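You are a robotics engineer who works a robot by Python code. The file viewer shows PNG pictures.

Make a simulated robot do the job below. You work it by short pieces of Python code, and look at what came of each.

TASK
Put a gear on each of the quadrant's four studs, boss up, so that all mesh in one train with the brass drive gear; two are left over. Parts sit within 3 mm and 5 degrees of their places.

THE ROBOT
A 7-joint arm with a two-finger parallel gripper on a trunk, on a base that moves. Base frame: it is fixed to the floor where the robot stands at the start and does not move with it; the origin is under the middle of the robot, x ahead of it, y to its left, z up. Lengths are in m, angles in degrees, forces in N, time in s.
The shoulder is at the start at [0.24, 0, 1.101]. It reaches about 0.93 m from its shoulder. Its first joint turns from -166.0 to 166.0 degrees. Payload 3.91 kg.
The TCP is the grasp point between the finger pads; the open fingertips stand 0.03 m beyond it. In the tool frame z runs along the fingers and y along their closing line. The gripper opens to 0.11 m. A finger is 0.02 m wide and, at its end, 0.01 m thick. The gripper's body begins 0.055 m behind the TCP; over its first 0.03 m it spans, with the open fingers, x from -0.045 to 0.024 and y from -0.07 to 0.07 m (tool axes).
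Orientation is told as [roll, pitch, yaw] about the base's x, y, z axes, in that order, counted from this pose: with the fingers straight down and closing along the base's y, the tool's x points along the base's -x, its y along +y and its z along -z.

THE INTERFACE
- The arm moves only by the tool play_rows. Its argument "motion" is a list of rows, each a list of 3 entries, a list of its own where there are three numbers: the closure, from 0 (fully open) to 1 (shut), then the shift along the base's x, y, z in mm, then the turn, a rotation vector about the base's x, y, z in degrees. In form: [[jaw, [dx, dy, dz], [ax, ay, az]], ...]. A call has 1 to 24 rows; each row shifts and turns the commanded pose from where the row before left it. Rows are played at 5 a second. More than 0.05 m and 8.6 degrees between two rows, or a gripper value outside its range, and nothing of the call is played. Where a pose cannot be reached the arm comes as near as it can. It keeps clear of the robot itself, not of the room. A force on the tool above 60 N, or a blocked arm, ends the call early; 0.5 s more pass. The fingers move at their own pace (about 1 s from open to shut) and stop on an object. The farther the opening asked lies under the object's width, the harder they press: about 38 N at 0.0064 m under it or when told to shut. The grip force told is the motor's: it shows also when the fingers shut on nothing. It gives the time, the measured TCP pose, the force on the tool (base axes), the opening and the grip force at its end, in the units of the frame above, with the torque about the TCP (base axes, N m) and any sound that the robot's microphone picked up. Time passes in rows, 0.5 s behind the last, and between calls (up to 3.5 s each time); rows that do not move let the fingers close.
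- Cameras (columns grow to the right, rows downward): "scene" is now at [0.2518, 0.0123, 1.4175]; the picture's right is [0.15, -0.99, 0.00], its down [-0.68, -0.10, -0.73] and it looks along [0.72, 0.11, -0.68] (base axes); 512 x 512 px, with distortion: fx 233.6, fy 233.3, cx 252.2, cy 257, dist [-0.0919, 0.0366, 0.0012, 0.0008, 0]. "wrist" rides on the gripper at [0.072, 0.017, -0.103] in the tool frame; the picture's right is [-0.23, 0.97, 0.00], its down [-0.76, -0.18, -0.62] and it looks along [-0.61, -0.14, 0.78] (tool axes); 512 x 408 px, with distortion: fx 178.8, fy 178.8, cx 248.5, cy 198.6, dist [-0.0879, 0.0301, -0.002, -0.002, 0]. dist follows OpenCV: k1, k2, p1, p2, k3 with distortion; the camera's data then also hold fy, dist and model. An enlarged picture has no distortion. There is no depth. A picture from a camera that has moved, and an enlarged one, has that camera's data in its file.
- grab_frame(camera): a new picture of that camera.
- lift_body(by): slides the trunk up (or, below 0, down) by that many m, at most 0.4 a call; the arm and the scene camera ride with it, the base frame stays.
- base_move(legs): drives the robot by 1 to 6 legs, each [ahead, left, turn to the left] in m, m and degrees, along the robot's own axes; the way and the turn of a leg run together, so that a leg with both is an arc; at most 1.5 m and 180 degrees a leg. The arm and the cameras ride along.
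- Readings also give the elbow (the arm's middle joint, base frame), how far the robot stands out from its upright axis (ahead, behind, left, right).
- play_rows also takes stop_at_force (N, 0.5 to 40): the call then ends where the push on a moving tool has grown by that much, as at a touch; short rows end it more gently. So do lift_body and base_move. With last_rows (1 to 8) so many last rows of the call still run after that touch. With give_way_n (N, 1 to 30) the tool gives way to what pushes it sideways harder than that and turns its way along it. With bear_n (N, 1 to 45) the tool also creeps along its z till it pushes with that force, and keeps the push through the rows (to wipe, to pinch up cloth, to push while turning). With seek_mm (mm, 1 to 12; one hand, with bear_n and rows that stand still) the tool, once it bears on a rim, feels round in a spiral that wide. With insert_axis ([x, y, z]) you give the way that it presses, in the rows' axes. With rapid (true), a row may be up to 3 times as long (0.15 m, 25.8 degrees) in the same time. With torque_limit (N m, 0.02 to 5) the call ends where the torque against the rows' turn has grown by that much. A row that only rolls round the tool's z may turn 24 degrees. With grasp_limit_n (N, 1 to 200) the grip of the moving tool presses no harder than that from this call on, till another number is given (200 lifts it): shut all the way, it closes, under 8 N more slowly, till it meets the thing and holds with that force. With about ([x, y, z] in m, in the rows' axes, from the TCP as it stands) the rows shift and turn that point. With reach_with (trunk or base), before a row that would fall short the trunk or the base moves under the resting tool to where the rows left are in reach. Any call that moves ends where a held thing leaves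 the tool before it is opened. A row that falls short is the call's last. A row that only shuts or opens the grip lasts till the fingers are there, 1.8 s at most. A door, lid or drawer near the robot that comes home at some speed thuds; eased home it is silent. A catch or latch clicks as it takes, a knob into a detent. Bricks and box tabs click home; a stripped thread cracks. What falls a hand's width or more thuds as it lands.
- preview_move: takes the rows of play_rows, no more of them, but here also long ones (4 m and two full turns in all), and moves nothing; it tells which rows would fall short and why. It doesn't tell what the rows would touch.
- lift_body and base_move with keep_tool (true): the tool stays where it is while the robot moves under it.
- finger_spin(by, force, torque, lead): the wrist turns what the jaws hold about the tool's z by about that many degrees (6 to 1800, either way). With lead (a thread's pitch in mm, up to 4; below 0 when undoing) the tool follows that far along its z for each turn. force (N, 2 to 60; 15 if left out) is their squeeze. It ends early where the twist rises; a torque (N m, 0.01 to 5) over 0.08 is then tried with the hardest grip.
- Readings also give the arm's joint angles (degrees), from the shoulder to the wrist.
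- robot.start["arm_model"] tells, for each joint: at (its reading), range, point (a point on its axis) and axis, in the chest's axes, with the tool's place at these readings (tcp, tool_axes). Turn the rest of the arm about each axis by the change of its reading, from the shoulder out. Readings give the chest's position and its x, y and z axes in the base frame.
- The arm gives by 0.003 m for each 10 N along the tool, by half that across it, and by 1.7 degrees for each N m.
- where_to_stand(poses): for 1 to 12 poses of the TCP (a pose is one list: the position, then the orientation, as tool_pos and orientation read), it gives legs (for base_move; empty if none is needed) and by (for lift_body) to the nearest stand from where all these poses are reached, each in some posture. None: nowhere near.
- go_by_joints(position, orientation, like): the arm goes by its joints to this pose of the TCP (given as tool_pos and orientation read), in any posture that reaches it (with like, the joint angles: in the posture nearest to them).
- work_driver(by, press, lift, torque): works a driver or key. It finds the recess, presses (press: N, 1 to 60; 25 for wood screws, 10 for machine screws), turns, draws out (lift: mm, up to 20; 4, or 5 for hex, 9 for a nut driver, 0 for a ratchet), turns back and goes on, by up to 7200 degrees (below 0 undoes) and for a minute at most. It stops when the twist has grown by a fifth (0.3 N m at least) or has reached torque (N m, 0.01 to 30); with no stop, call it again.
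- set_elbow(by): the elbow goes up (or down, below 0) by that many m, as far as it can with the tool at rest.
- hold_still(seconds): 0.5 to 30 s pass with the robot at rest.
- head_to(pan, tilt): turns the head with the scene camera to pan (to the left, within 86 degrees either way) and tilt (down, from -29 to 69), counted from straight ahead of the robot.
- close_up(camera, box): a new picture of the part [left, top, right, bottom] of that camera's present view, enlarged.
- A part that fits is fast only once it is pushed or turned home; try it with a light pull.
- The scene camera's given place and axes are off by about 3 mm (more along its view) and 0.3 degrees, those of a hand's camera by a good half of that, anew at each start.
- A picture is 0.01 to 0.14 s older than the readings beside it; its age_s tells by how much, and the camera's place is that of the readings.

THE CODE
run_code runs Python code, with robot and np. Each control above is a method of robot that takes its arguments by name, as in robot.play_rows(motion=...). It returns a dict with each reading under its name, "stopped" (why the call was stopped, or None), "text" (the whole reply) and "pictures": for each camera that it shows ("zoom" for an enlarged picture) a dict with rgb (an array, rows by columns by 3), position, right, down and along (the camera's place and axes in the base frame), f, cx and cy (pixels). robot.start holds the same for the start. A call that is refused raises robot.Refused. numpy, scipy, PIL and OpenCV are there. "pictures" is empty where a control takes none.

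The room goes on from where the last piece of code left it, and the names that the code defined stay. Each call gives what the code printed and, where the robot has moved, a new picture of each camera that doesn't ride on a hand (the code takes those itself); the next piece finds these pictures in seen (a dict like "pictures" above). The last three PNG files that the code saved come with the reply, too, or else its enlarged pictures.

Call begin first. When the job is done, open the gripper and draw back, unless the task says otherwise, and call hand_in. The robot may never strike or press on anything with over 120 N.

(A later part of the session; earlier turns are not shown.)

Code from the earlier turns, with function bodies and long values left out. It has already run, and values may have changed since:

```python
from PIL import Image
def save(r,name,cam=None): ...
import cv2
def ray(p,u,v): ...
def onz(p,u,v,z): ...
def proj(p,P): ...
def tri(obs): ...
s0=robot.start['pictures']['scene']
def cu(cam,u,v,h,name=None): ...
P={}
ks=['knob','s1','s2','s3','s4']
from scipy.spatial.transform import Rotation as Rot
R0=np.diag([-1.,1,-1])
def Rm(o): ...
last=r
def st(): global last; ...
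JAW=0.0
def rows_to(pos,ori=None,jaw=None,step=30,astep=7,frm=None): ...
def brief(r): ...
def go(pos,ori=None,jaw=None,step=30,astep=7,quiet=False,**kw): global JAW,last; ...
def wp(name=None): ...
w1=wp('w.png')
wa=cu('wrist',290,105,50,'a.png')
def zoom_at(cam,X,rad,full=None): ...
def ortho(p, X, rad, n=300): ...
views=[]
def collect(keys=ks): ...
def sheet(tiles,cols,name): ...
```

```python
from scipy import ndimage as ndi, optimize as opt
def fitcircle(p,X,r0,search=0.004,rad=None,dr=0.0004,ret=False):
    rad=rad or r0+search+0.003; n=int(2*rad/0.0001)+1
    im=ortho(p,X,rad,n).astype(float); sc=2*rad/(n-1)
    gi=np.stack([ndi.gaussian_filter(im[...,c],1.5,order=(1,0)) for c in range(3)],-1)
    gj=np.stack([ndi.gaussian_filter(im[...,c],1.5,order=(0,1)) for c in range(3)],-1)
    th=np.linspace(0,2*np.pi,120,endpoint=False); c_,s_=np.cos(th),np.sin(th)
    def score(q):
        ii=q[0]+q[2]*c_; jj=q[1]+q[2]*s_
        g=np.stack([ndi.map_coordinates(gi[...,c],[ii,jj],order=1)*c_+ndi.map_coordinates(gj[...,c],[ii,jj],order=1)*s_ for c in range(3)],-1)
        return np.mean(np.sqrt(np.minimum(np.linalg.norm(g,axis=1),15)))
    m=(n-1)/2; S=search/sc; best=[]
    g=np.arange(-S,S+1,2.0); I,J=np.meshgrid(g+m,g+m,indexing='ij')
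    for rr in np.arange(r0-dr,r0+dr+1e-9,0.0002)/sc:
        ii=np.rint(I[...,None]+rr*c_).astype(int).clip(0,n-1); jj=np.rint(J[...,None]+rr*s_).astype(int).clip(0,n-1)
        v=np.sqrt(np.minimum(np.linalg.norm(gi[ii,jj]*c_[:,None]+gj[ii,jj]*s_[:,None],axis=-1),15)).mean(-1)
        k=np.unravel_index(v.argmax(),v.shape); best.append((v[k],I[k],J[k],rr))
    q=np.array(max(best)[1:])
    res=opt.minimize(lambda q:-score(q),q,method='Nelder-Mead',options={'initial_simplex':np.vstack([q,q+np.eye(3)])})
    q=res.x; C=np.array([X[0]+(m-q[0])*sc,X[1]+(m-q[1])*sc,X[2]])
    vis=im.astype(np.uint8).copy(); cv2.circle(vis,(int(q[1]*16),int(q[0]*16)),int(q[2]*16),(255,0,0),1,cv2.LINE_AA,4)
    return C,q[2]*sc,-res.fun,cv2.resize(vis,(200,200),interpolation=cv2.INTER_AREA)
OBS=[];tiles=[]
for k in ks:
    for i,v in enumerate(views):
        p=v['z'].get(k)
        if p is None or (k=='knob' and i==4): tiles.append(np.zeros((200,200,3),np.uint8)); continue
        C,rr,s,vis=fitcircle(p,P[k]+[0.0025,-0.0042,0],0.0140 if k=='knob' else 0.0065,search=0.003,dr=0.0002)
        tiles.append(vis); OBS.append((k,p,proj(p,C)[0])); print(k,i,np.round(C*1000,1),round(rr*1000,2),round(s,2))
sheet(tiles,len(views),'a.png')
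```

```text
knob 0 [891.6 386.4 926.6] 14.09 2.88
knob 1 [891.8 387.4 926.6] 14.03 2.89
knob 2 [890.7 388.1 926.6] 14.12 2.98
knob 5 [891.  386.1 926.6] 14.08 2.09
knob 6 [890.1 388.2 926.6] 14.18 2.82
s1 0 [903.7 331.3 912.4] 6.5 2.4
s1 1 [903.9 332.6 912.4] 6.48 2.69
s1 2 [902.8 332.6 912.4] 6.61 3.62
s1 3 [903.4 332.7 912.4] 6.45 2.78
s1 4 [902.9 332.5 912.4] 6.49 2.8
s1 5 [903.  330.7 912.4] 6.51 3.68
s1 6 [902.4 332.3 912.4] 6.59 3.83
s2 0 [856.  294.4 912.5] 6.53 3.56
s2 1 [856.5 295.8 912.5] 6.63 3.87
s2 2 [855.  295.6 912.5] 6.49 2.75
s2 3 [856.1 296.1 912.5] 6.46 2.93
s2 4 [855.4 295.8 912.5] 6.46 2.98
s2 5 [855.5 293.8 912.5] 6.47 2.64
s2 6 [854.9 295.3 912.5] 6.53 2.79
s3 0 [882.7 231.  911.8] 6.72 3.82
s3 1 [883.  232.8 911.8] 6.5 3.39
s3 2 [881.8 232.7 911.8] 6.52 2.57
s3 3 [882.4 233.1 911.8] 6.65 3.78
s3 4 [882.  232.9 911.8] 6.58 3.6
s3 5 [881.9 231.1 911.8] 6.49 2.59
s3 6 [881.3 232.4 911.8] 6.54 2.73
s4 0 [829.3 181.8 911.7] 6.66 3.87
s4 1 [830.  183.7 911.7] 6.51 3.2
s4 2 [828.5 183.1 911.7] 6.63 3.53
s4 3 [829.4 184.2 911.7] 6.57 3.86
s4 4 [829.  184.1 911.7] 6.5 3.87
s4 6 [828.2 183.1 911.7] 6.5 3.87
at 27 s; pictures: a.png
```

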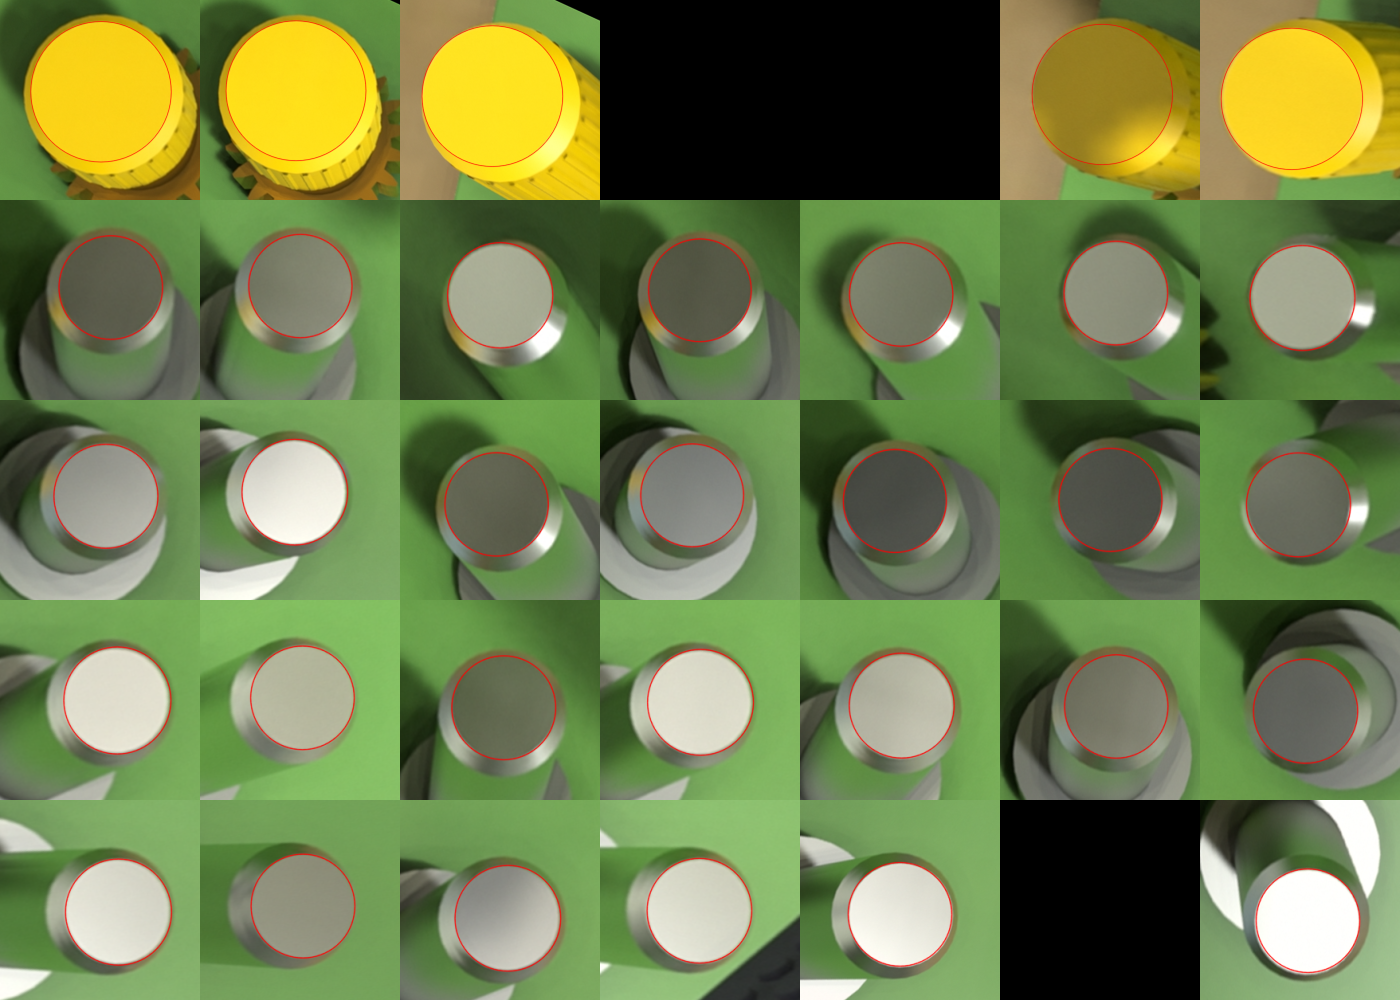

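```python
def camR(p): return np.stack([p['right'],p['down'],p['along']],1)
def adj(p,m,e=np.zeros(6)):
    R=camR(p); q=dict(p)
    q['position']=np.array(p['position'])+R@m[:3]+e[:3]
    R2=Rot.from_rotvec(e[3:]).as_matrix()@R@Rot.from_rotvec(m[3:]).as_matrix()
    q['right'],q['down'],q['along']=R2.T; return q
vid=[[i for i,v in enumerate(views) if v['z'].get(k) is p][0] for k,p,uv in OBS]
nv=len(views)
def res(x):
    X=x[:15].reshape(5,3); m=x[15:21]; E=x[21:].reshape(nv,6); out=[]
    for (k,p,uv),i in zip(OBS,vid):
        out+=list((proj(adj(p,m,E[i]),X[ks.index(k)])[0]-uv)/0.6)
    out+=list(m[:3]/0.0017)+list(m[3:]/np.radians(0.17))+list((E[:,:3]/0.0005).ravel())+list((E[:,3:]/np.radians(0.08)).ravel())
    return np.array(out)
x0=np.concatenate([np.array([P[k] for k in ks]).ravel(),np.zeros(6+6*nv)])
sol=opt.least_squares(res,x0,x_scale=1e-3)
S=dict(zip(ks,sol.x[:15].reshape(5,3))); MW=sol.x[15:21]
cov=np.linalg.inv(sol.jac.T@sol.jac); sd=np.sqrt(np.diag(cov))
print(S); print('mount',MW[:3]*1000,np.degrees(MW[3:]),'sd',sd[:21]*1000); print(np.std(sol.fun[:2*len(OBS)]))
print(sol.x[21:].reshape(nv,6)*[1000,1000,1000,57,57,57])
for i in range(5): print([float(round(1000*np.linalg.norm((S[ks[i]]-S[ks[j]])[:2]),2)) for j in range(5)])
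sheet([ortho(adj(views[i]['z']['knob'],MW,sol.x[21:].reshape(nv,6)[i]),[*S['knob'][:2],0.889],0.03,450) for i in (0,1,6)],3,'a.png')
```

```text
{'knob': array([0.8913, 0.3869, 0.9266]), 's1': array([0.9035, 0.3319, 0.9116]), 's2': array([0.8558, 0.2951, 0.9115]), 's3': array([0.8821, 0.232 , 0.9114]), 's4': array([0.8288, 0.1827, 0.911 ])}
mount [-0.1717  0.3747  0.3214] [ 0.1358 -0.1002  0.1034] sd [0.4286 0.624  1.9671 0.3624 0.3971 1.9919 0.2881 0.2885 1.9795 0.3074 0.366  1.9899 0.4317 0.5933 2.0073 0.4071 1.1244 1.361  1.6406 2.0351 2.3185]
0.3553854897498182
[[-0.0056  0.636  -0.5443  0.0835  0.0124  0.0297]
 [-0.4882 -0.0142  0.1934 -0.0192  0.0211 -0.0555]
 [ 0.4867 -0.1218 -0.5212 -0.0057 -0.0208 -0.0444]
 [-0.1772 -0.4733  0.4516 -0.0393  0.0062  0.0339]
 [-0.0809 -0.37    0.4987 -0.0387  0.0132 -0.0313]
 [-0.1227  0.8247  0.1582  0.0564  0.0085  0.0391]
 [ 0.3879 -0.4814 -0.2363 -0.0382 -0.0401 -0.0026]]
[0.0, 56.33, 98.4, 155.21, 213.5]
[56.33, 0.0, 60.25, 102.21, 166.83]
[98.4, 60.25, 0.0, 68.44, 115.58]
[155.21, 102.21, 68.44, 0.0, 72.56]
[213.5, 166.83, 115.58, 72.56, 0.0]
at 27 s; pictures: a.png
```

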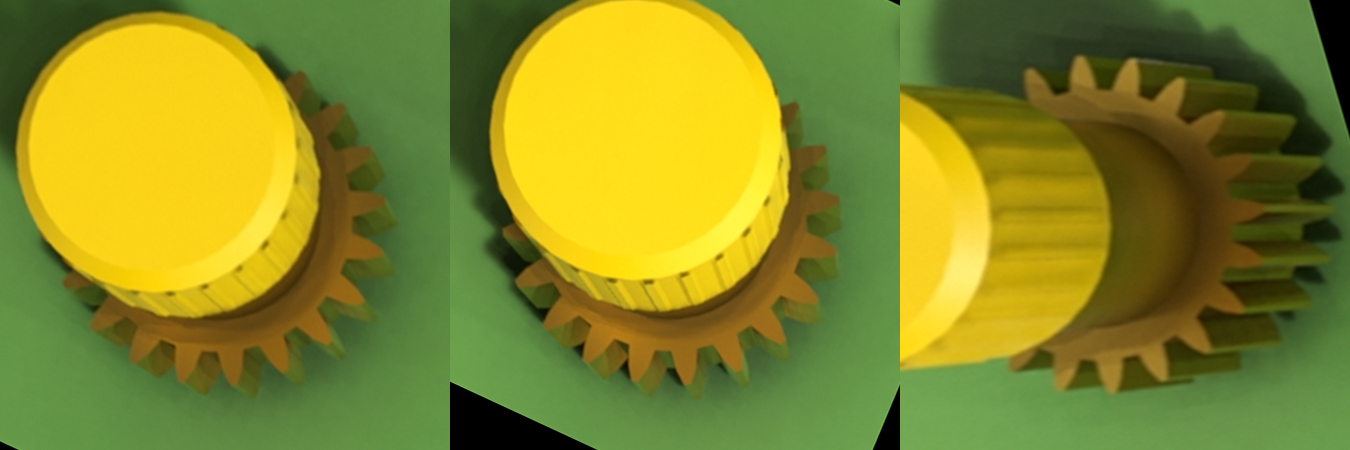

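```python
go([0.92,0.28,1.02],[0,0,0])
for k in 'BDFC':
    g=P['g'+k]+[0.003,-0.004,0]
    for yaw in (-11.7,30):
        rows=[[0,list((np.array([g[0],g[1],1.0])-last['tool_pos'])*1000),[0,0,yaw]],[0,[0,0,-95],[0,0,0]]]
        print(k,yaw,robot.preview_move(motion=rows)['text'])
print(robot.where_to_stand(poses=[[1.263,0.374,0.905,0,0,0],[1.263,0.374,1.0,0,0,0],[0.9035,0.332,0.92,0,0,0],[0.806,-0.088,0.905,0,0,0],[0.829,0.183,0.97,0,0,0]])['text'])
```

```text
t 30.8 pos [0.9202, 0.2814, 1.0214] ori [0.0, 0.3, 0.1] F [-0.4, 0.9, -0.1] T [0.0, 0.02, -0.06] w 0.1103 gf 0.0 stop None
    joint angles: [-68.8, 99.5, 75.9, 117.0, 74.7, 98.0, 117.6] | joints allow a turn about the tool's z of: [50.0, -160.0]
B -11.7 would fall short: row 1, 2 (row 1: joint 7 at its end (1 is at the shoulder); short by 0.072 m and 2.0 degrees; no clear posture reaches the last pose from here; it does with the base 0.1 m ahead and 0.0 to the left; it does with the tool turned by [-6.0, -29.0, 0.0] degrees about the base axes; with reach_with the robot looks for a place from which the rows are in reach)
B 30 would fall short: row 1, 2 (row 1: the arm is stretched; short by 0.047 m and 4.0 degrees; no clear posture reaches the last pose from here; it does with the base 0.1 m ahead and 0.0 to the left; it does with the tool turned by [15.0, -26.0, 0.0] degrees about the base axes; with reach_with the robot looks for a place from which the rows are in reach)
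D -11.7 every row is in reach
D 30 every row is in reach
F -11.7 every row is in reach
F 30 every row is in reach
C -11.7 every row is in reach
C 30 every row is in reach
legs: [[0.075, 0.15, 0.0]]
by: 0.0
at 31 s; pictures: scene
```

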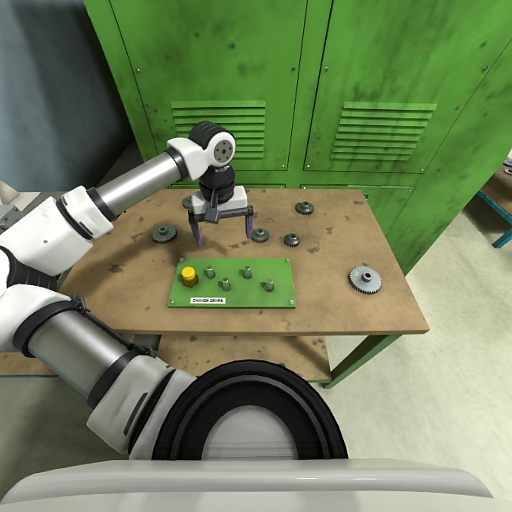

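```python
last=robot.base_move(legs=[[0.06,0.12,0]]); print(last['text'])
for k,g in [(k,P['g'+k]+[0.003,-0.004,0]) for k in 'BDFC']+[(k,S[k]) for k in ks[1:]]:
    for yaw in (-11.7,30):
        rows=[[0,list((np.array([g[0],g[1],1.0])-last['tool_pos'])*1000),[0,0,yaw]],[0,[0,0,-95],[0,0,0]]]
        print(k,yaw,robot.preview_move(motion=rows)['text'])
```

```text
time: 32.6
tool_pos: [1.0019, 0.3868, 1.0202]
orientation: [-0.2, 0.3, 0.5]
ft_force: [1.7, -1.0, -0.1]
ft_torque: [-0.01, 0.01, 0.02]
grip_width: 0.1103
finger_force: 0.1
joint angles: [-68.7, 99.5, 75.9, 117.0, 74.7, 98.1, 117.6]
elbow: [0.8049, 0.6816, 1.1682]
trunk travel left (down, up): [-0.614, 0.069]
robot x, y, heading: [0.3509, 0.456, -11.6]
stands out: [0.704, 0.34, 0.386, 0.34]
chest position: [0.4872, 0.4258, 1.0994]
chest axes: [[0.98, -0.1988, -0.0002], [0.1988, 0.98, -0.0002], [0.0003, 0.0001, 1.0]]
head pan, tilt: [0.0, 50.1]
B -11.7 every row is in reach
B 30 every row is in reach
D -11.7 every row is in reach
D 30 every row is in reach
F -11.7 every row is in reach
F 30 every row is in reach
C -11.7 every row is in reach
C 30 every row is in reach
s1 -11.7 every row is in reach
s1 30 every row is in reach
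s2 -11.7 every row is in reach
s2 30 every row is in reach
s3 -11.7 every row is in reach
s3 30 every row is in reach
s4 -11.7 every row is in reach
s4 30 every row is in reach
at 33 s; pictures: scene
```

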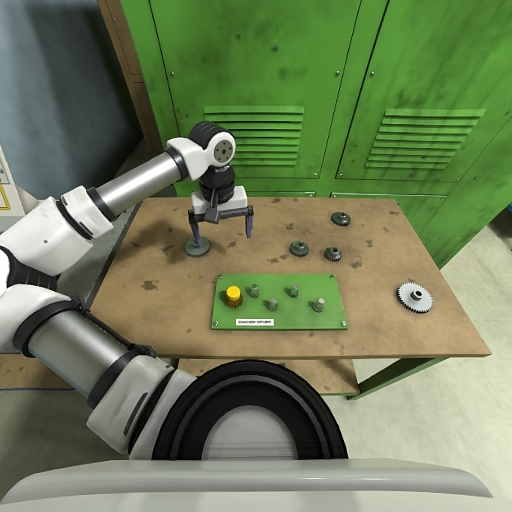

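```python
def wz(X,rad): return adj(zoom_at('wrist',X,rad),MW)
GP={k:P['g'+k]+[0.003,-0.004,0] for k in 'ABCDEF'}
print('cabinet foot',onz(s0,411,324,0), onz(s0,411,324,0)@[.98,-.2,0])
go([1.00,0.25,1.02],[0,0,-11.7])
go([1.07,0.13,0.98],[0,0,-11.7]); st()
w=wp('w.png')
pc1=wz(GP['C'],0.04); pd1=wz(GP['D'],0.036)
go([1.02,0.15,0.98],[0,0,25]); st()
pc2=wz(GP['C'],0.04); pd2=wz(GP['D'],0.036)
sheet([ortho(p,[*GP[k][:2],0.875],0.04,500) for p,k in ((pc1,'C'),(pc2,'C'),(pd1,'D'),(pd2,'D'))],2,'a.png')
```

```text
cabinet foot [ 1.2331 -0.9653 -0.    ] 1.4015208346455943
t 34.1 pos [1.0019, 0.2488, 1.0224] ori [0.2, 0.2, -11.6] F [0.8, -0.4, -0.5] T [-0.01, 0.0, -0.01] w 0.1103 gf 0.2 stop None
    joint angles: [-48.3, 101.8, 78.4, 111.9, 74.6, 96.5, 114.4] | joints allow a turn about the tool's z of: [60.0, -290.0]
t 35.5 pos [1.0678, 0.1324, 0.9744] ori [-0.2, 0.0, -12.1] F [-0.5, 1.1, 0.4] T [0.0, -0.01, -0.02] w 0.1103 gf 0.0 stop None
    joint angles: [-27.3, 98.9, 87.0, 89.7, 81.0, 92.9, 117.8] | joints allow a turn about the tool's z of: [50.0, -300.0]
t 37.6 pos [1.0193, 0.148, 0.9833] ori [-0.1, 0.0, 25.4] F [0.7, 0.2, 0.4] T [0.0, 0.02, 0.01] w 0.1103 gf 0.0 stop None
    joint angles: [-32.4, 102.0, 86.6, 101.2, 77.6, 90.9, 74.0] | joints allow a turn about the tool's z of: [100.0, -250.0]
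at 38 s; pictures: scene, w.png, a.png
```

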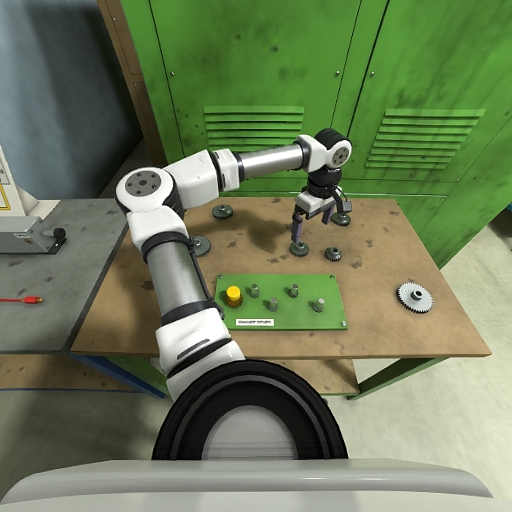

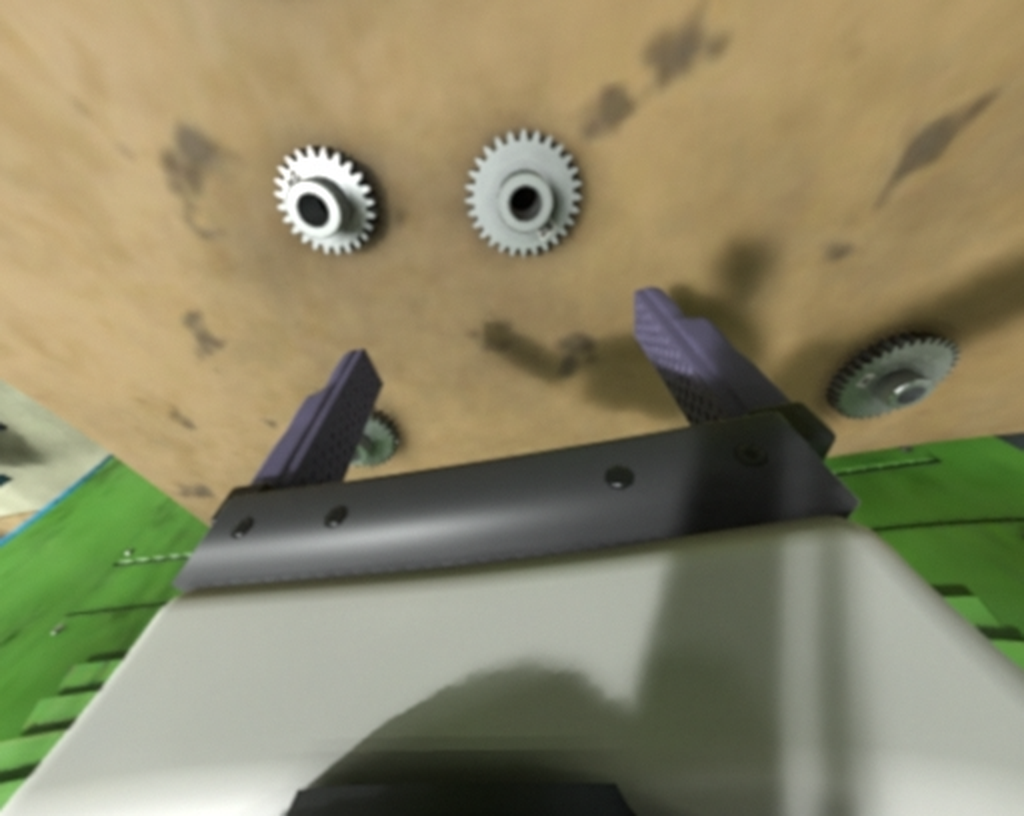

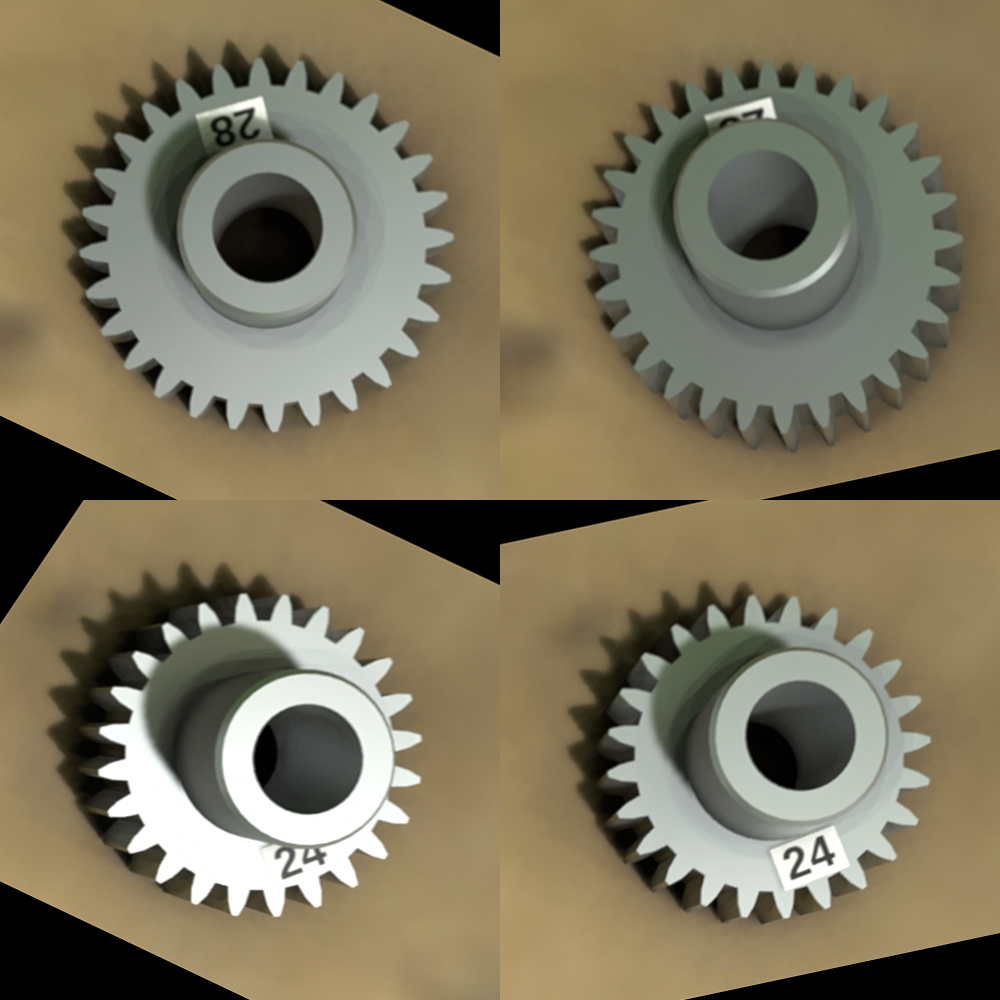

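```python
def outline(N,thin=0.15):
    rp=N*1.0; rb=rp*np.cos(np.radians(20)); inv=lambda a:np.tan(a)-a
    rs=np.linspace(rp-1.9,rp+1.7,6)
    ha=lambda r:(np.pi/2-thin)/rp+inv(np.radians(20))-inv(np.arccos(np.minimum(1,rb/r)))
    pts=[];nr=[]
    for sg in (1,-1):
        for r_ in rs:
            f=lambda r:np.array([r*np.cos(sg*ha(r)),r*np.sin(sg*ha(r))])
            t=f(r_+.01)-f(r_-.01); t/=np.linalg.norm(t); pts.append(f(r_)); nr.append(sg*np.array([-t[1],t[0]]))
    pts.append([rp+2,0]);nr.append([1,0])
    for d in (-0.15,0.15):
        a_=np.pi/N+d/rp; pts.append([(rp-2.5)*np.cos(a_),(rp-2.5)*np.sin(a_)]); nr.append([np.cos(a_),np.sin(a_)])
    z=np.array(pts)@[1,1j]; n=np.array(nr)@[1,1j]; e=np.exp(2j*np.pi*np.arange(N)/N)[:,None]
    return (z*e).ravel()/1000,(n*e).ravel()
def fitgear(p,X,N,search=0.004,freescale=True,mask=None,size=400):
    rad=(N+2)/1000+search+0.003; sc=0.00012; n=int(2*rad/sc)+1; sc=2*rad/(n-1); m=(n-1)/2
    im=ortho(p,X,rad,n).astype(float); valid=ndi.binary_erosion(im.sum(-1)>0,iterations=6)
    z,nr=outline(N)
    if mask is not None:
        keep=mask(z); z,nr=z[keep],nr[keep]
    def grads(s):
        return (np.stack([ndi.gaussian_filter(im[...,c],s,order=(1,0))*valid for c in range(3)],-1),np.stack([ndi.gaussian_filter(im[...,c],s,order=(0,1))*valid for c in range(3)],-1))
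    gi,gj=grads(2.0)
    g=np.arange(-search,search+1e-9,0.0003); C=(g[:,None]+1j*g[None,:]).ravel(); best=[]
    for ph in np.arange(16)/16*2*np.pi/N:
        e=np.exp(1j*ph); w=C[:,None]+z*e; nn=nr*e
        ii=np.rint(m-w.real/sc).astype(int).clip(0,n-1); jj=np.rint(m-w.imag/sc).astype(int).clip(0,n-1)
        v=np.sqrt(np.minimum(np.linalg.norm(gi[ii,jj]*nn.real[:,None]+gj[ii,jj]*nn.imag[:,None],axis=-1),12)).mean(-1)
        k=v.argmax(); best.append((v[k],C[k].real,C[k].imag,ph))
    b_=max(best); gi,gj=grads(1.3)
    def W(q):
        e=np.exp(1j*q[2]/N); return (q[0]+1j*q[1])/1000+z*e*(1+(q[3]/N if freescale else 0)),nr*e
    def score(q):
        w,nn=W(q); co=[m-w.real/sc,m-w.imag/sc]
        gg=np.stack([ndi.map_coordinates(gi[...,c],co,order=1)*nn.real+ndi.map_coordinates(gj[...,c],co,order=1)*nn.imag for c in range(3)],-1)
        return np.sqrt(np.minimum(np.linalg.norm(gg,axis=1),20)).mean()
    q=np.array([b_[1]*1000,b_[2]*1000,b_[3]*N,0])
    rs=opt.minimize(lambda q:-score(q),q,method='Nelder-Mead',options={'initial_simplex':np.vstack([q,q+0.2*np.eye(4)]),'xatol':0.005,'fatol':1e-4}); q=rs.x
    w,_=W(q); vis=im.astype(np.uint8).copy()
    for u in w: cv2.circle(vis,(int((m-u.imag/sc)*16),int((m-u.real/sc)*16)),20,(255,0,0),-1,cv2.LINE_AA,4)
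    pitch=360/N
    return dict(c=np.array([X[0]+q[0]/1000,X[1]+q[1]/1000,X[2]]),ph=np.degrees(q[2]/N)%pitch,scale=1+(q[3]/N if freescale else 0),score=-rs.fun,vis=cv2.resize(vis,(size,size),interpolation=cv2.INTER_AREA))
def pg(f): print('c',np.round(f['c']*1000,2),'ph',round(f['ph'],2),'scale',round(f['scale'],4),'score',round(f['score'],2))
tiles=[]
for k,N,pp in (('C',28,(pc1,pc2)),('D',24,(pd1,pd2))):
    o1=[];o2=[]
    for p in pp:
        f=fitgear(p,[*GP[k][:2],0.875],N,search=0.006); pg(f); tiles.append(f['vis']); o1.append((p,*proj(p,f['c'])[0]))
        C,rr,s,vis=fitcircle(p,np.array([*f['c'][:2],0.891]),0.0082,dr=0.0004); print('  bore',C*1000,rr*1000); o2.append((p,*proj(p,C)[0]))
        C,rr,s,vis=fitcircle(p,C,0.013,dr=0.0004,search=0.001); print('  boss',C*1000,rr*1000)
    print(k,'face',tri(o1),'top',tri(o2))
sheet(tiles,2,'a.png')
```

```text
c [1035.11  161.69  875.  ] ph 2.53 scale 0.9955 score 4.41
  bore [1034.9128  161.6893  891.    ] 8.2
  boss [1034.9659  161.7365  891.    ] 12.608874544604857
c [1034.85  160.23  875.  ] ph 2.49 scale 0.9952 score 3.81
  bore [1034.3679  160.0289  891.    ] 8.211291247721853
  boss [1033.7538  160.1905  891.    ] 13.096798734319988
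C face (array([1.036 , 0.1612, 0.8714]), [array([-1.3,  2.1]), array([ 2.5, -1. ])]) top (array([1.036 , 0.1611, 0.8865]), [array([-1.4,  2.3]), array([ 2.7, -1. ])])
c [992.31  67.   875.  ] ph 6.11 scale 1.0008 score 4.47
  bore [992.3113  67.602  891.    ] 8.0
  boss [992.5089  67.599  891.    ] 12.6
c [992.14  65.59 875.  ] ph 5.92 scale 0.9943 score 4.43
  bore [991.9419  65.7881 891.    ] 8.0
  boss [991.7983  66.0116 891.    ] 12.656239682690604
D face (array([0.9924, 0.0651, 0.8721]), [array([-1. ,  2.3]), array([ 2.1, -1.2])]) top (array([0.9924, 0.065 , 0.8872]), [array([-1.3,  2.9]), array([ 2.7, -1.4])])
at 38 s; pictures: a.png
```

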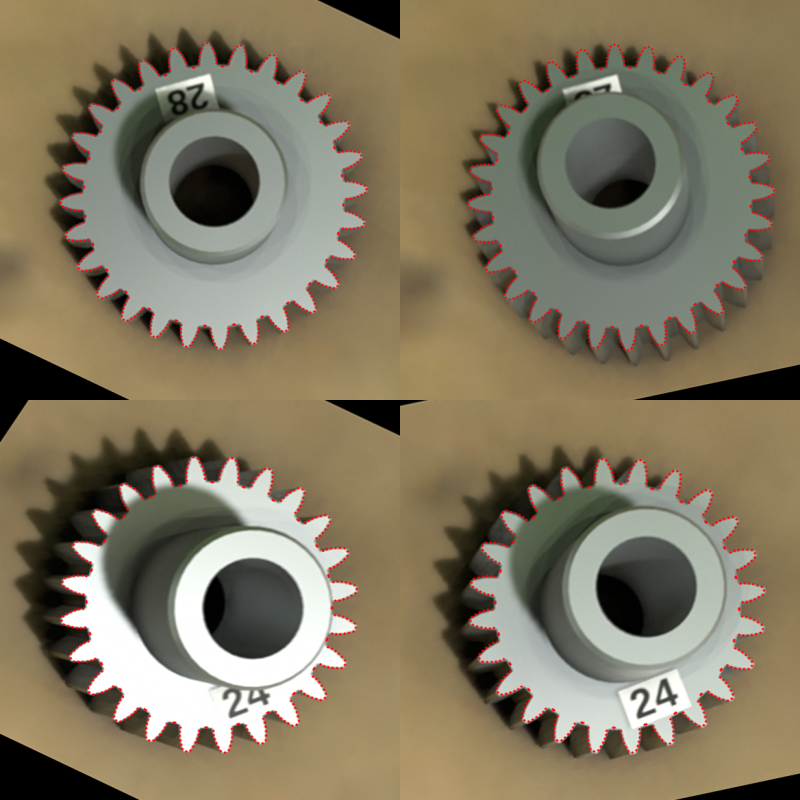

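```python
def goto(pos,ori,tol=0.0012,n=2,**kw):
    go(pos,ori,quiet=True,**kw)
    if last['stopped']: brief(last); return last
    for i in range(n):
        st()
        if np.linalg.norm(np.array(last['tool_pos'])-pos)<tol and (Rm(ori)*Rm(last['orientation']).inv()).magnitude()<np.radians(0.35): break
        go(pos,ori,quiet=True)
    else: st()
    brief(last); return last
def toolR(r): return Rm(r['orientation']).as_matrix()@R0
def intool(X,r): return toolR(r).T@(np.array(X)-r['tool_pos'])
go([1.05,0.2,1.0],[0,0,0])
goto([1.263,0.372,0.975],[0,0,0],jaw=0.55)
w=wp('w.png'); p=wz(GP['B'],0.047)
f=fitgear(p,[*GP['B'][:2],0.874],36,search=0.007,size=600); pg(f); Image.fromarray(f['vis']).save('a.png')
```

```text
t 39.4 pos [1.0501, 0.2005, 0.9997] ori [0.2, 0.0, -0.1] F [-1.1, 0.1, -0.1] T [-0.01, 0.0, -0.01] w 0.1103 gf 0.1 stop None
    joint angles: [-38.5, 101.0, 83.7, 99.5, 78.2, 94.5, 106.5] | joints allow a turn about the tool's z of: [60.0, -280.0]
t 44.2 pos [1.2614, 0.3733, 0.9753] ori [-0.1, -0.1, -0.3] F [0.8, 0.1, -0.9] T [-0.03, -0.01, 0.01] w 0.0491 gf 0.0 stop None
    mean force: [-0.17, 0.06, -0.09] | joint angles: [-34.0, 97.2, 89.2, 50.3, 85.0, 95.2, 152.2]
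c [1262.21  370.16  874.  ] ph 7.94 scale 0.9984 score 3.65
at 44 s; pictures: scene, w.png, a.png
```

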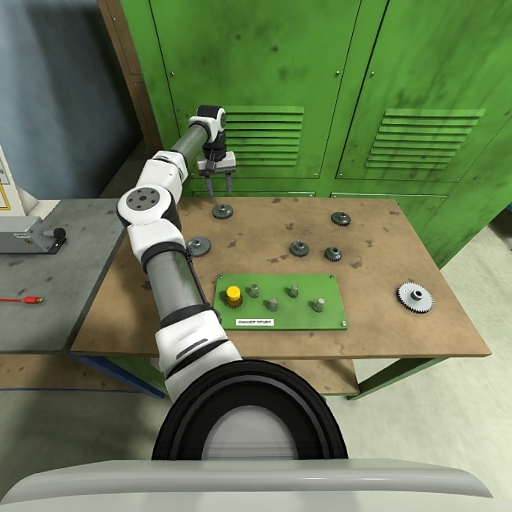

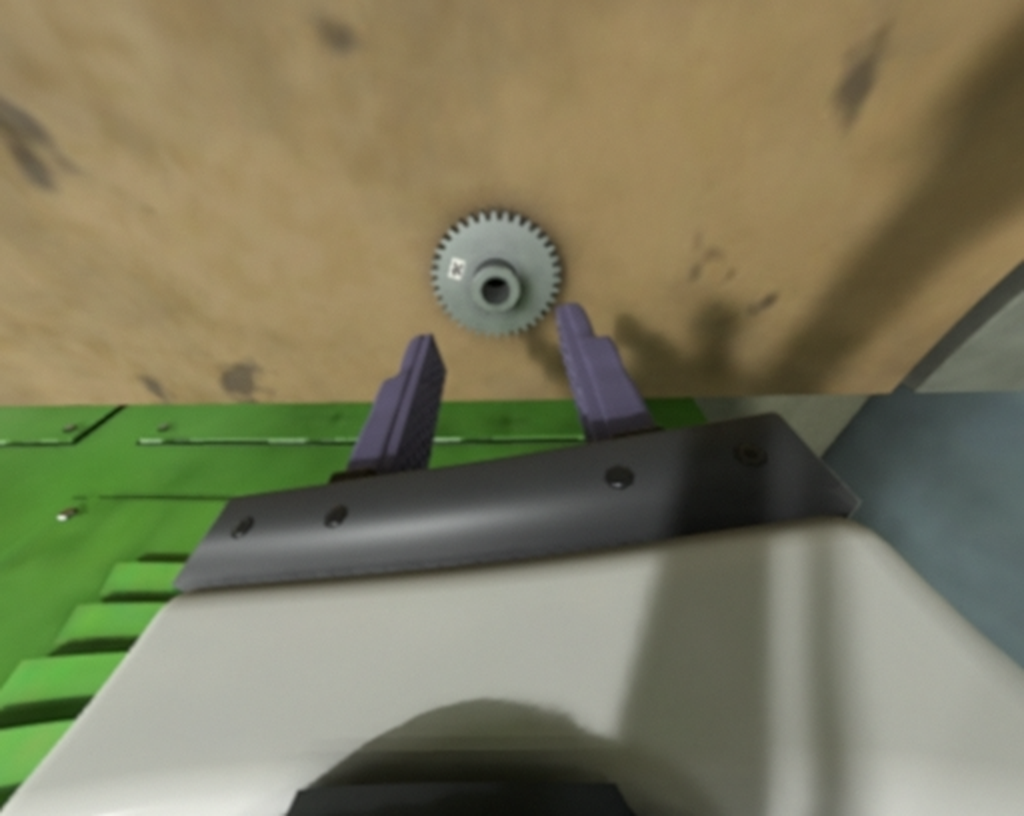

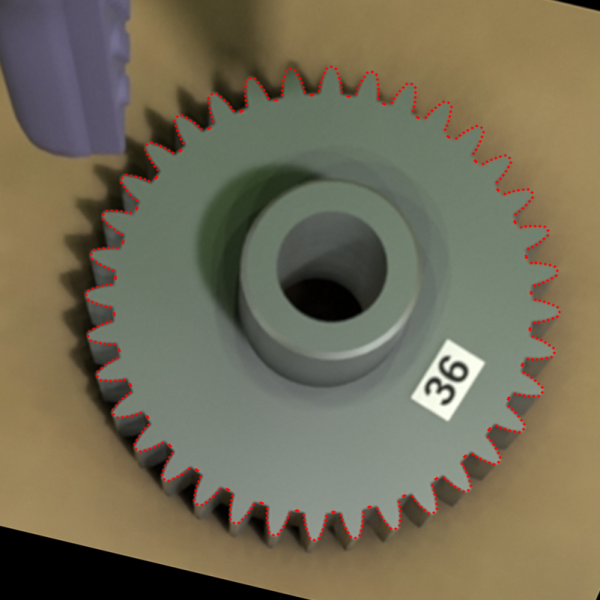

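```python
def rel(d,rot=(0,0,0),n=None,jaw=None,quiet=False,tail=0,**kw):
    global last,JAW
    if jaw is not None: JAW=jaw
    d=np.array(d,float); rot=np.array(rot,float)
    n=n or int(max(1,np.ceil(np.linalg.norm(d)/12),np.ceil(np.linalg.norm(rot)/5)))
    rows=[[float(JAW),[float(x) for x in d/n],[float(x) for x in rot/n]] for _ in range(n)]+[[float(JAW),[0,0,0],[0,0,0]]]*tail
    last=robot.play_rows(motion=rows,**kw)
    if not quiet: brief(last)
    return last
def meas(X,N,search=0.003,name='a.png',mask=None):
    st(); p=wz(X,(N+8)/1000)
    f=fitgear(p,X,N,search=search,size=600,mask=mask); pg(f); f['p']=p; f['r']=last
    f['off']=(f['c']-last['tool_pos'])*1000
    print('   tool',last['tool_pos'],last['orientation'],'off',np.round(f['off'],2),'intool',np.round(intool(f['c'],last)*1000,2))
    if name: Image.fromarray(f['vis']).save(name)
    return f
cB=f['c']
d=(cB-last['tool_pos'])*1000
rel([d[0],d[1],-45],jaw=0.6,tail=2)
f=meas(cB,36)
```

```text
t 45.6 pos [1.2648, 0.3697, 0.9315] ori [0.1, 0.1, 0.1] F [0.3, 0.2, -0.6] T [0.03, -0.04, 0.0] w 0.0441 gf 0.1 stop None
    mean force: [0.37, -0.49, 0.18] | joint angles: [-33.8, 93.9, 90.8, 50.8, 86.5, 91.9, 151.4] | joints allow a turn about the tool's z of: [20.0, -320.0]
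c [1263.16  371.04  874.  ] ph 7.81 scale 1.0007 score 3.16
   tool [1.2649, 0.3696, 0.9317] [0.1, 0.1, 0.1] off [ -1.74   1.44 -57.7 ] intool [ 1.64  1.35 57.71]
at 46 s; pictures: scene, a.png
```

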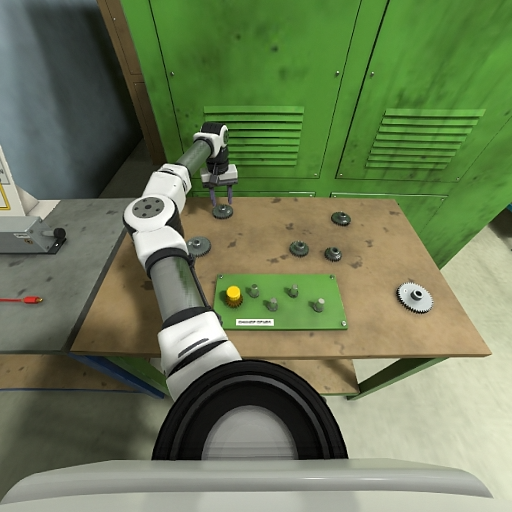

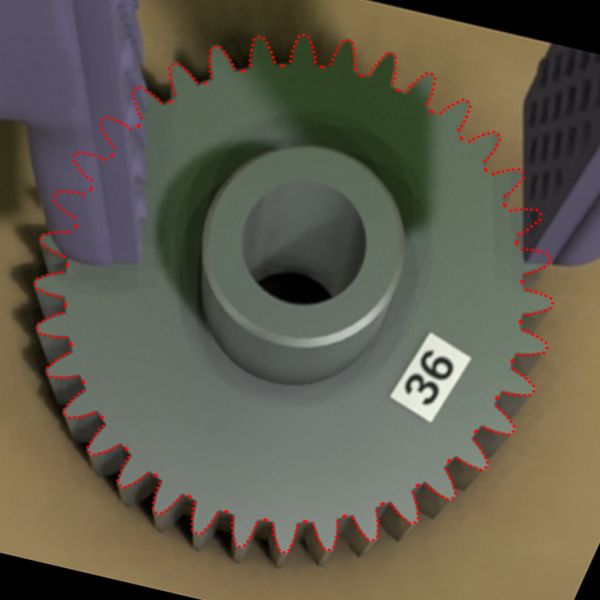

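```python
rel([-1.7,1.4,-19],tail=2)
f=meas(f['c'],36)
rel([f['off'][0],f['off'][1],0],tail=1)
rel([0,0,-13],n=13,stop_at_force=3)
st(); brief(last)
cu('scene',222,205,25,'b.png');
```

```text
t 47.0 pos [1.263, 0.3698, 0.9104] ori [0.1, 0.1, 0.2] F [-0.9, -0.3, 0.1] T [0.01, -0.04, 0.0] w 0.0441 gf 0.0 stop None
    mean force: [0.34, 0.15, -0.19] | joint angles: [-34.5, 92.4, 91.6, 52.1, 87.2, 90.4, 150.8] | joints allow a turn about the tool's z of: [20.0, -320.0]
c [1262.91  370.62  874.  ] ph 7.86 scale 0.9973 score 2.9
   tool [1.263, 0.3695, 0.9107] [0.1, 0.1, 0.1] off [ -0.09   1.12 -36.7 ] intool [ 0.02  1.06 36.7 ]
t 48.0 pos [1.2631, 0.3709, 0.9099] ori [0.1, 0.1, 0.1] F [-0.1, -0.7, -0.3] T [0.03, -0.03, -0.01] w 0.0441 gf 0.1 stop None
    joint angles: [-34.5, 92.4, 91.6, 52.0, 87.1, 90.4, 151.0] | joints allow a turn about the tool's z of: [20.0, -320.0]
t 51.1 pos [1.2622, 0.3709, 0.9024] ori [0.0, 0.1, 0.1] F [-0.1, -0.1, 0.9] T [-0.01, -0.07, -0.04] w 0.0441 gf 0.1 stop stopped in row 13: the force on the tool changed by as much as was asked; the commanded pose now lies on the row's line, as far along as the tool got
    joint angles: [-34.7, 91.7, 91.9, 52.2, 87.5, 89.7, 150.9] | joints allow a turn about the tool's z of: [20.0, -320.0] | stopped in row 13: the force on the tool changed by as much as was asked; the commanded pose now lies on the row's line, as far along as the tool got
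t 51.6 pos [1.2622, 0.3709, 0.9024] ori [0.1, 0.1, 0.1] F [0.6, -0.3, -0.4] T [0.0, -0.02, 0.02] w 0.0441 gf 0.0 stop None
    mean force: [-0.19, 0.49, 0.33] | joint angles: [-34.6, 91.7, 91.9, 52.2, 87.5, 89.7, 150.9]
at 52 s; pictures: scene, a.png, b.png
```

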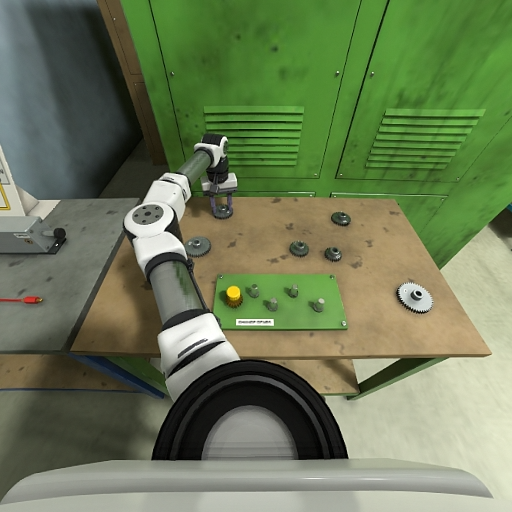

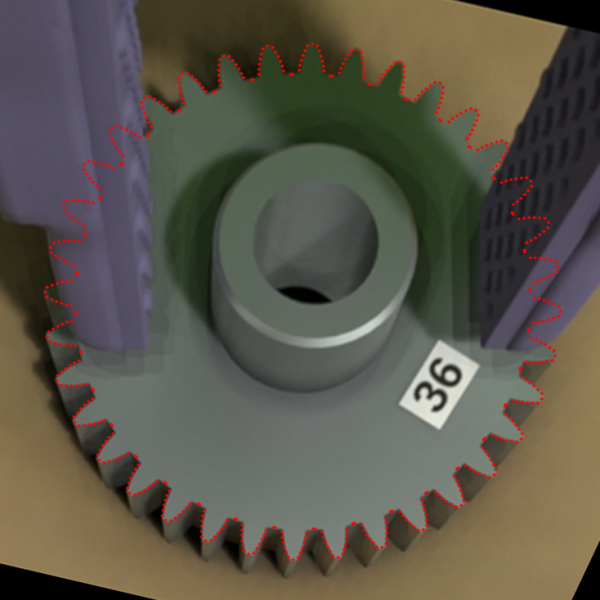

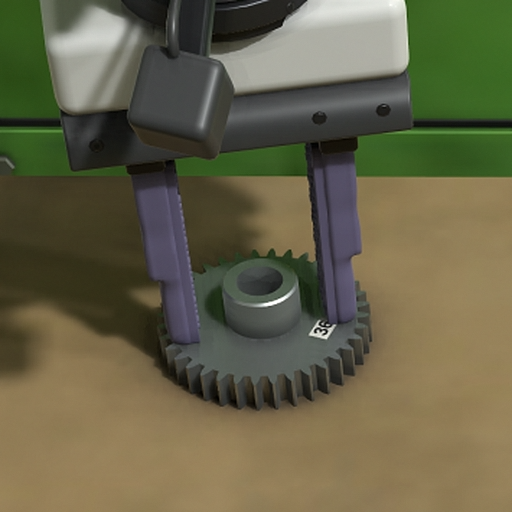

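```python
f=meas(np.array([*f['c'][:2],0.8735]),36)
rel([f['off'][0],f['off'][1],1.3],tail=1)
f=meas(f['c'],36)
rel([0,0,0],jaw=0.72,tail=1)
rel([0,0,0],jaw=1.0,tail=3)
f=meas(f['c'],36)
```

```text
c [1262.99  371.35  873.5 ] ph 7.92 scale 1.0083 score 2.88
   tool [1.2622, 0.3708, 0.9024] [0.1, 0.1, 0.1] off [  0.79   0.55 -28.9 ] intool [-0.84  0.49 28.9 ]
t 52.5 pos [1.2633, 0.3725, 0.9039] ori [0.1, 0.1, 0.1] F [-0.2, 0.0, 0.3] T [-0.02, -0.03, -0.01] w 0.0441 gf 0.0 stop None
    joint angles: [-34.6, 91.8, 91.9, 52.2, 87.4, 89.7, 150.9] | joints allow a turn about the tool's z of: [20.0, -320.0]
c [1263.49  370.24  873.5 ] ph 7.9 scale 1.0015 score 2.91
   tool [1.2633, 0.3725, 0.904] [0.1, 0.1, 0.1] off [  0.19  -2.26 -30.5 ] intool [-0.24 -2.31 30.5 ]
t 54.0 pos [1.2638, 0.3726, 0.9041] ori [0.1, 0.1, 0.1] F [-0.6, 0.8, 0.0] T [-0.03, -0.01, 0.01] w 0.031 gf 0.1 stop None
    mean force: [0.0, -0.03, -0.01] | joint angles: [-34.5, 91.8, 91.9, 51.9, 87.4, 89.8, 151.1] | joints allow a turn about the tool's z of: [20.0, -320.0]
t 55.4 pos [1.2638, 0.3724, 0.9041] ori [0.0, 0.1, 0.1] F [0.0, -0.2, 1.2] T [0.0, -0.13, -0.04] w 0.0267 gf 38.0 stop None
    mean force: [-0.17, -0.28, 0.04] | joint angles: [-34.5, 91.8, 91.9, 51.9, 87.4, 89.8, 151.1] | joints allow a turn about the tool's z of: [20.0, -320.0]
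c [1263.44  371.19  873.5 ] ph 7.89 scale 1.0019 score 2.8
   tool [1.2638, 0.3725, 0.9042] [0.0, 0.1, 0.1] off [ -0.36  -1.31 -30.7 ] intool [ 0.31 -1.31 30.7 ]
at 56 s; pictures: scene, a.png
```

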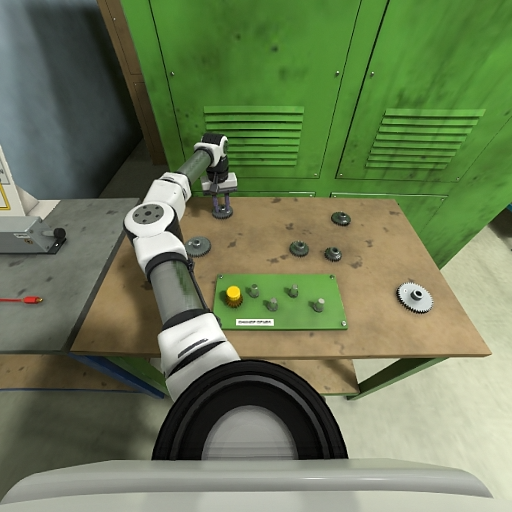

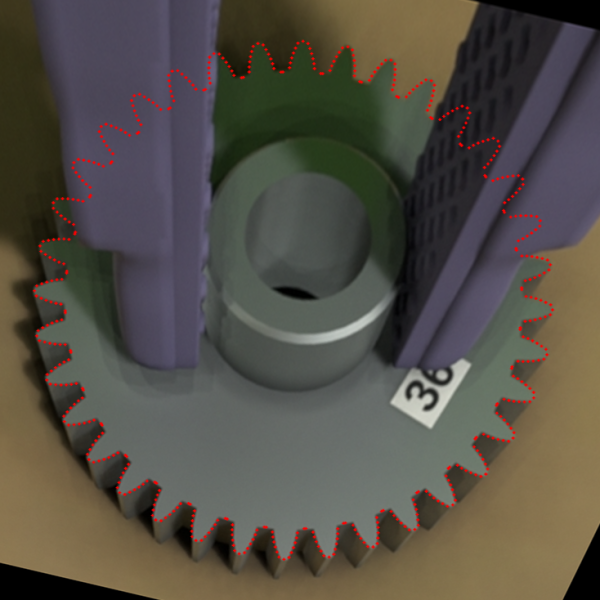

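```python
rel([0,0,10],n=4); rel([0,0,70],tail=2)
def held(N,zt=0.0307,name='a.png'):
    st(); X=np.array(last['tool_pos'])+toolR(last)@[0,-0.001,zt]
    f=meas(X,N,name=name); f['it']=intool(f['c'],last); f['pht']=(f['ph']-last['orientation'][2])%(360/N)
    C,rr,s,vis=fitcircle(f['p'],f['c']+[0,0,0.0155],0.0082,dr=0.0004,search=0.003)
    print('   phase in tool',round(f['pht'],2),'bore top in tool',np.round(intool(C,last)*1000,2),'r',round(rr*1000,2))
    return f
h=held(36)
```

```text
t 57.2 pos [1.2641, 0.3729, 0.9129] ori [0.1, 0.2, 0.1] F [0.4, 0.1, -3.2] T [-0.01, 0.01, -0.01] w 0.0267 gf 37.7 stop None
    joint angles: [-34.3, 92.6, 91.5, 51.5, 87.0, 90.6, 151.3] | joints allow a turn about the tool's z of: [20.0, -320.0]
t 58.8 pos [1.2644, 0.3715, 0.9822] ori [0.0, 0.2, 0.1] F [-0.3, -0.4, -3.5] T [0.05, 0.01, -0.04] w 0.0267 gf 37.5 stop None
    mean force: [0.4, 0.54, -3.34] | joint angles: [-33.2, 97.8, 89.3, 48.6, 84.6, 95.9, 152.6] | joints allow a turn about the tool's z of: [20.0, -320.0]
c [1264.81  371.14  951.3 ] ph 7.94 scale 1.0088 score 2.67
   tool [1.2643, 0.3714, 0.9819] [0.1, 0.1, 0.1] off [  0.51  -0.26 -30.6 ] intool [-0.56 -0.32 30.6 ]
   phase in tool 7.84 bore top in tool [-0.35 -0.28 15.1 ] r 8.33
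at 60 s; pictures: scene, a.png
```

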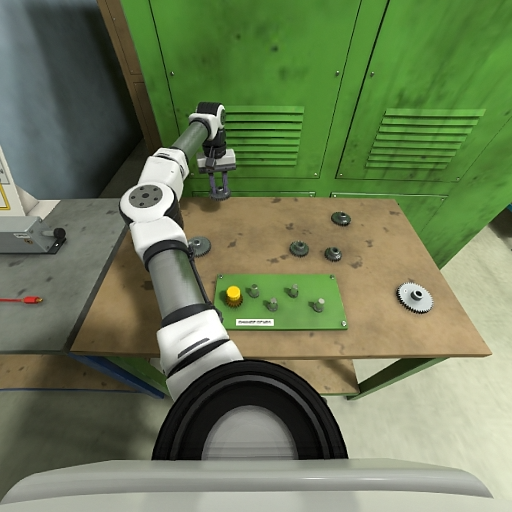

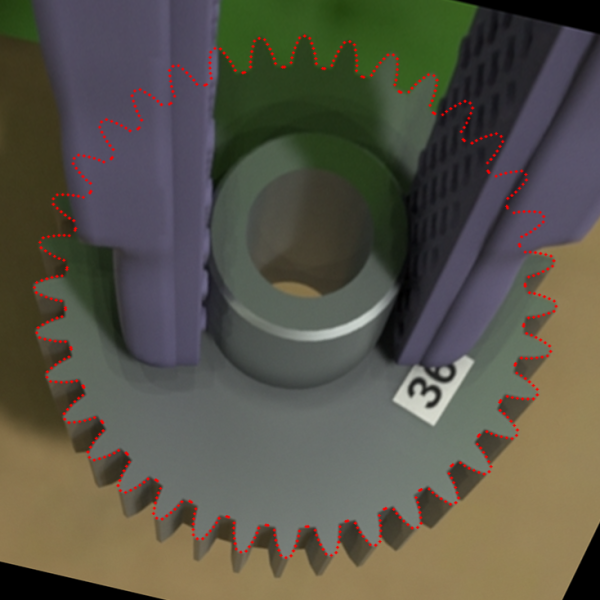

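```python
samp=[]
for v in views:
    r_={'tool_pos':v['pos'],'orientation':v['ori']}; Rt=toolR(r_)
    samp.append((Rt.T@(v['full']['position']-v['pos']),Rt.T@camR(v['full'])))
for ff in (f,h):
    pass
print(np.array([s[0] for s in samp])*1000)
Rs=Rot.from_matrix([s[1] for s in samp]); Rmean=Rs.mean(); print(np.degrees((Rmean.inv()*Rs).as_rotvec()))
tc0=np.mean([s[0] for s in samp],0); Rc0=Rmean.as_matrix(); print(tc0)
TC=tc0+Rc0@MW[:3]; RC=Rc0@Rot.from_rotvec(MW[3:]).as_matrix()
def fix(p,r=None):
    r=r or last; Rt=toolR(r); q=dict(p); q['position']=np.array(r['tool_pos'])+Rt@TC
    q['right'],q['down'],q['along']=(Rt@RC).T; return q
def wz(X,rad):
    p=zoom_at('wrist',X,rad); return None if p is None else fix(p)
h=held(36)
rel([0,0,30])
go([1.0,0.34,1.012],[0,0,-20],step=20)
goto([0.9035,0.3319,1.012],[0,0,-45],step=20)
h=held(36); w=wp('w.png')
```

```text
[[  72.2114   15.5985 -104.5   ]
 [  70.5269   17.563  -102.2   ]
 [  73.4122   16.4749 -102.9   ]
 [  73.7481   16.7957 -102.3593]
 [  71.6816   18.1485 -102.0123]
 [  72.7238   16.5437 -103.4984]
 [  72.0002   16.8848 -103.2965]]
[[-0.0709  0.0331  0.0139]
 [ 0.0214  0.0972 -0.1425]
 [-0.0582  0.0676 -0.0372]
 [-0.0447 -0.082   0.0386]
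 [ 0.0555 -0.1046  0.0203]
 [ 0.0991 -0.0351 -0.0392]
 [-0.0021  0.0238  0.1461]]
[ 0.0723  0.0169 -0.103 ]
c [1266.05  371.31  951.3 ] ph 7.88 scale 1.0099 score 2.61
   tool [1.2644, 0.3714, 0.982] [0.1, 0.1, 0.1] off [  1.65  -0.09 -30.7 ] intool [-1.71 -0.15 30.7 ]
   phase in tool 7.78 bore top in tool [-1.52 -0.15 15.2 ] r 8.35
t 61.9 pos [1.2649, 0.3707, 1.0121] ori [0.1, 0.1, 0.1] F [-0.5, 0.6, -3.8] T [0.02, -0.01, 0.02] w 0.0267 gf 38.0 stop None
    joint angles: [-32.2, 100.2, 88.4, 46.5, 83.7, 98.3, 153.5] | joints allow a turn about the tool's z of: [10.0, -330.0]
t 65.0 pos [0.9987, 0.3423, 1.0113] ori [-0.3, -0.3, -19.9] F [0.1, 0.1, -3.6] T [-0.01, -0.04, 0.01] w 0.0267 gf 38.2 stop None
    joint angles: [-63.1, 100.2, 77.7, 117.6, 75.2, 95.6, 132.2] | joints allow a turn about the tool's z of: [40.0, -310.0]
t 67.9 pos [0.9027, 0.3318, 1.0121] ori [0.1, 0.2, -45.2] F [-0.4, 0.0, -4.0] T [0.01, 0.0, -0.03] w 0.0267 gf 38.3 stop None
    mean force: [-0.4, -0.33, -3.89] | joint angles: [-66.7, 98.1, 71.6, 133.9, 71.3, 97.5, 144.1]
c [903.75 330.59 981.4 ] ph 2.49 scale 1.0101 score 3.1
   tool [0.9027, 0.3318, 1.0121] [0.1, 0.2, -45.2] off [  1.05  -1.21 -30.7 ] intool [-1.7  -0.16 30.7 ]
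   phase in tool 7.69 bore top in tool [-1.51 -0.14 15.2 ] r 8.34
at 69 s; pictures: scene, a.png, w.png
```

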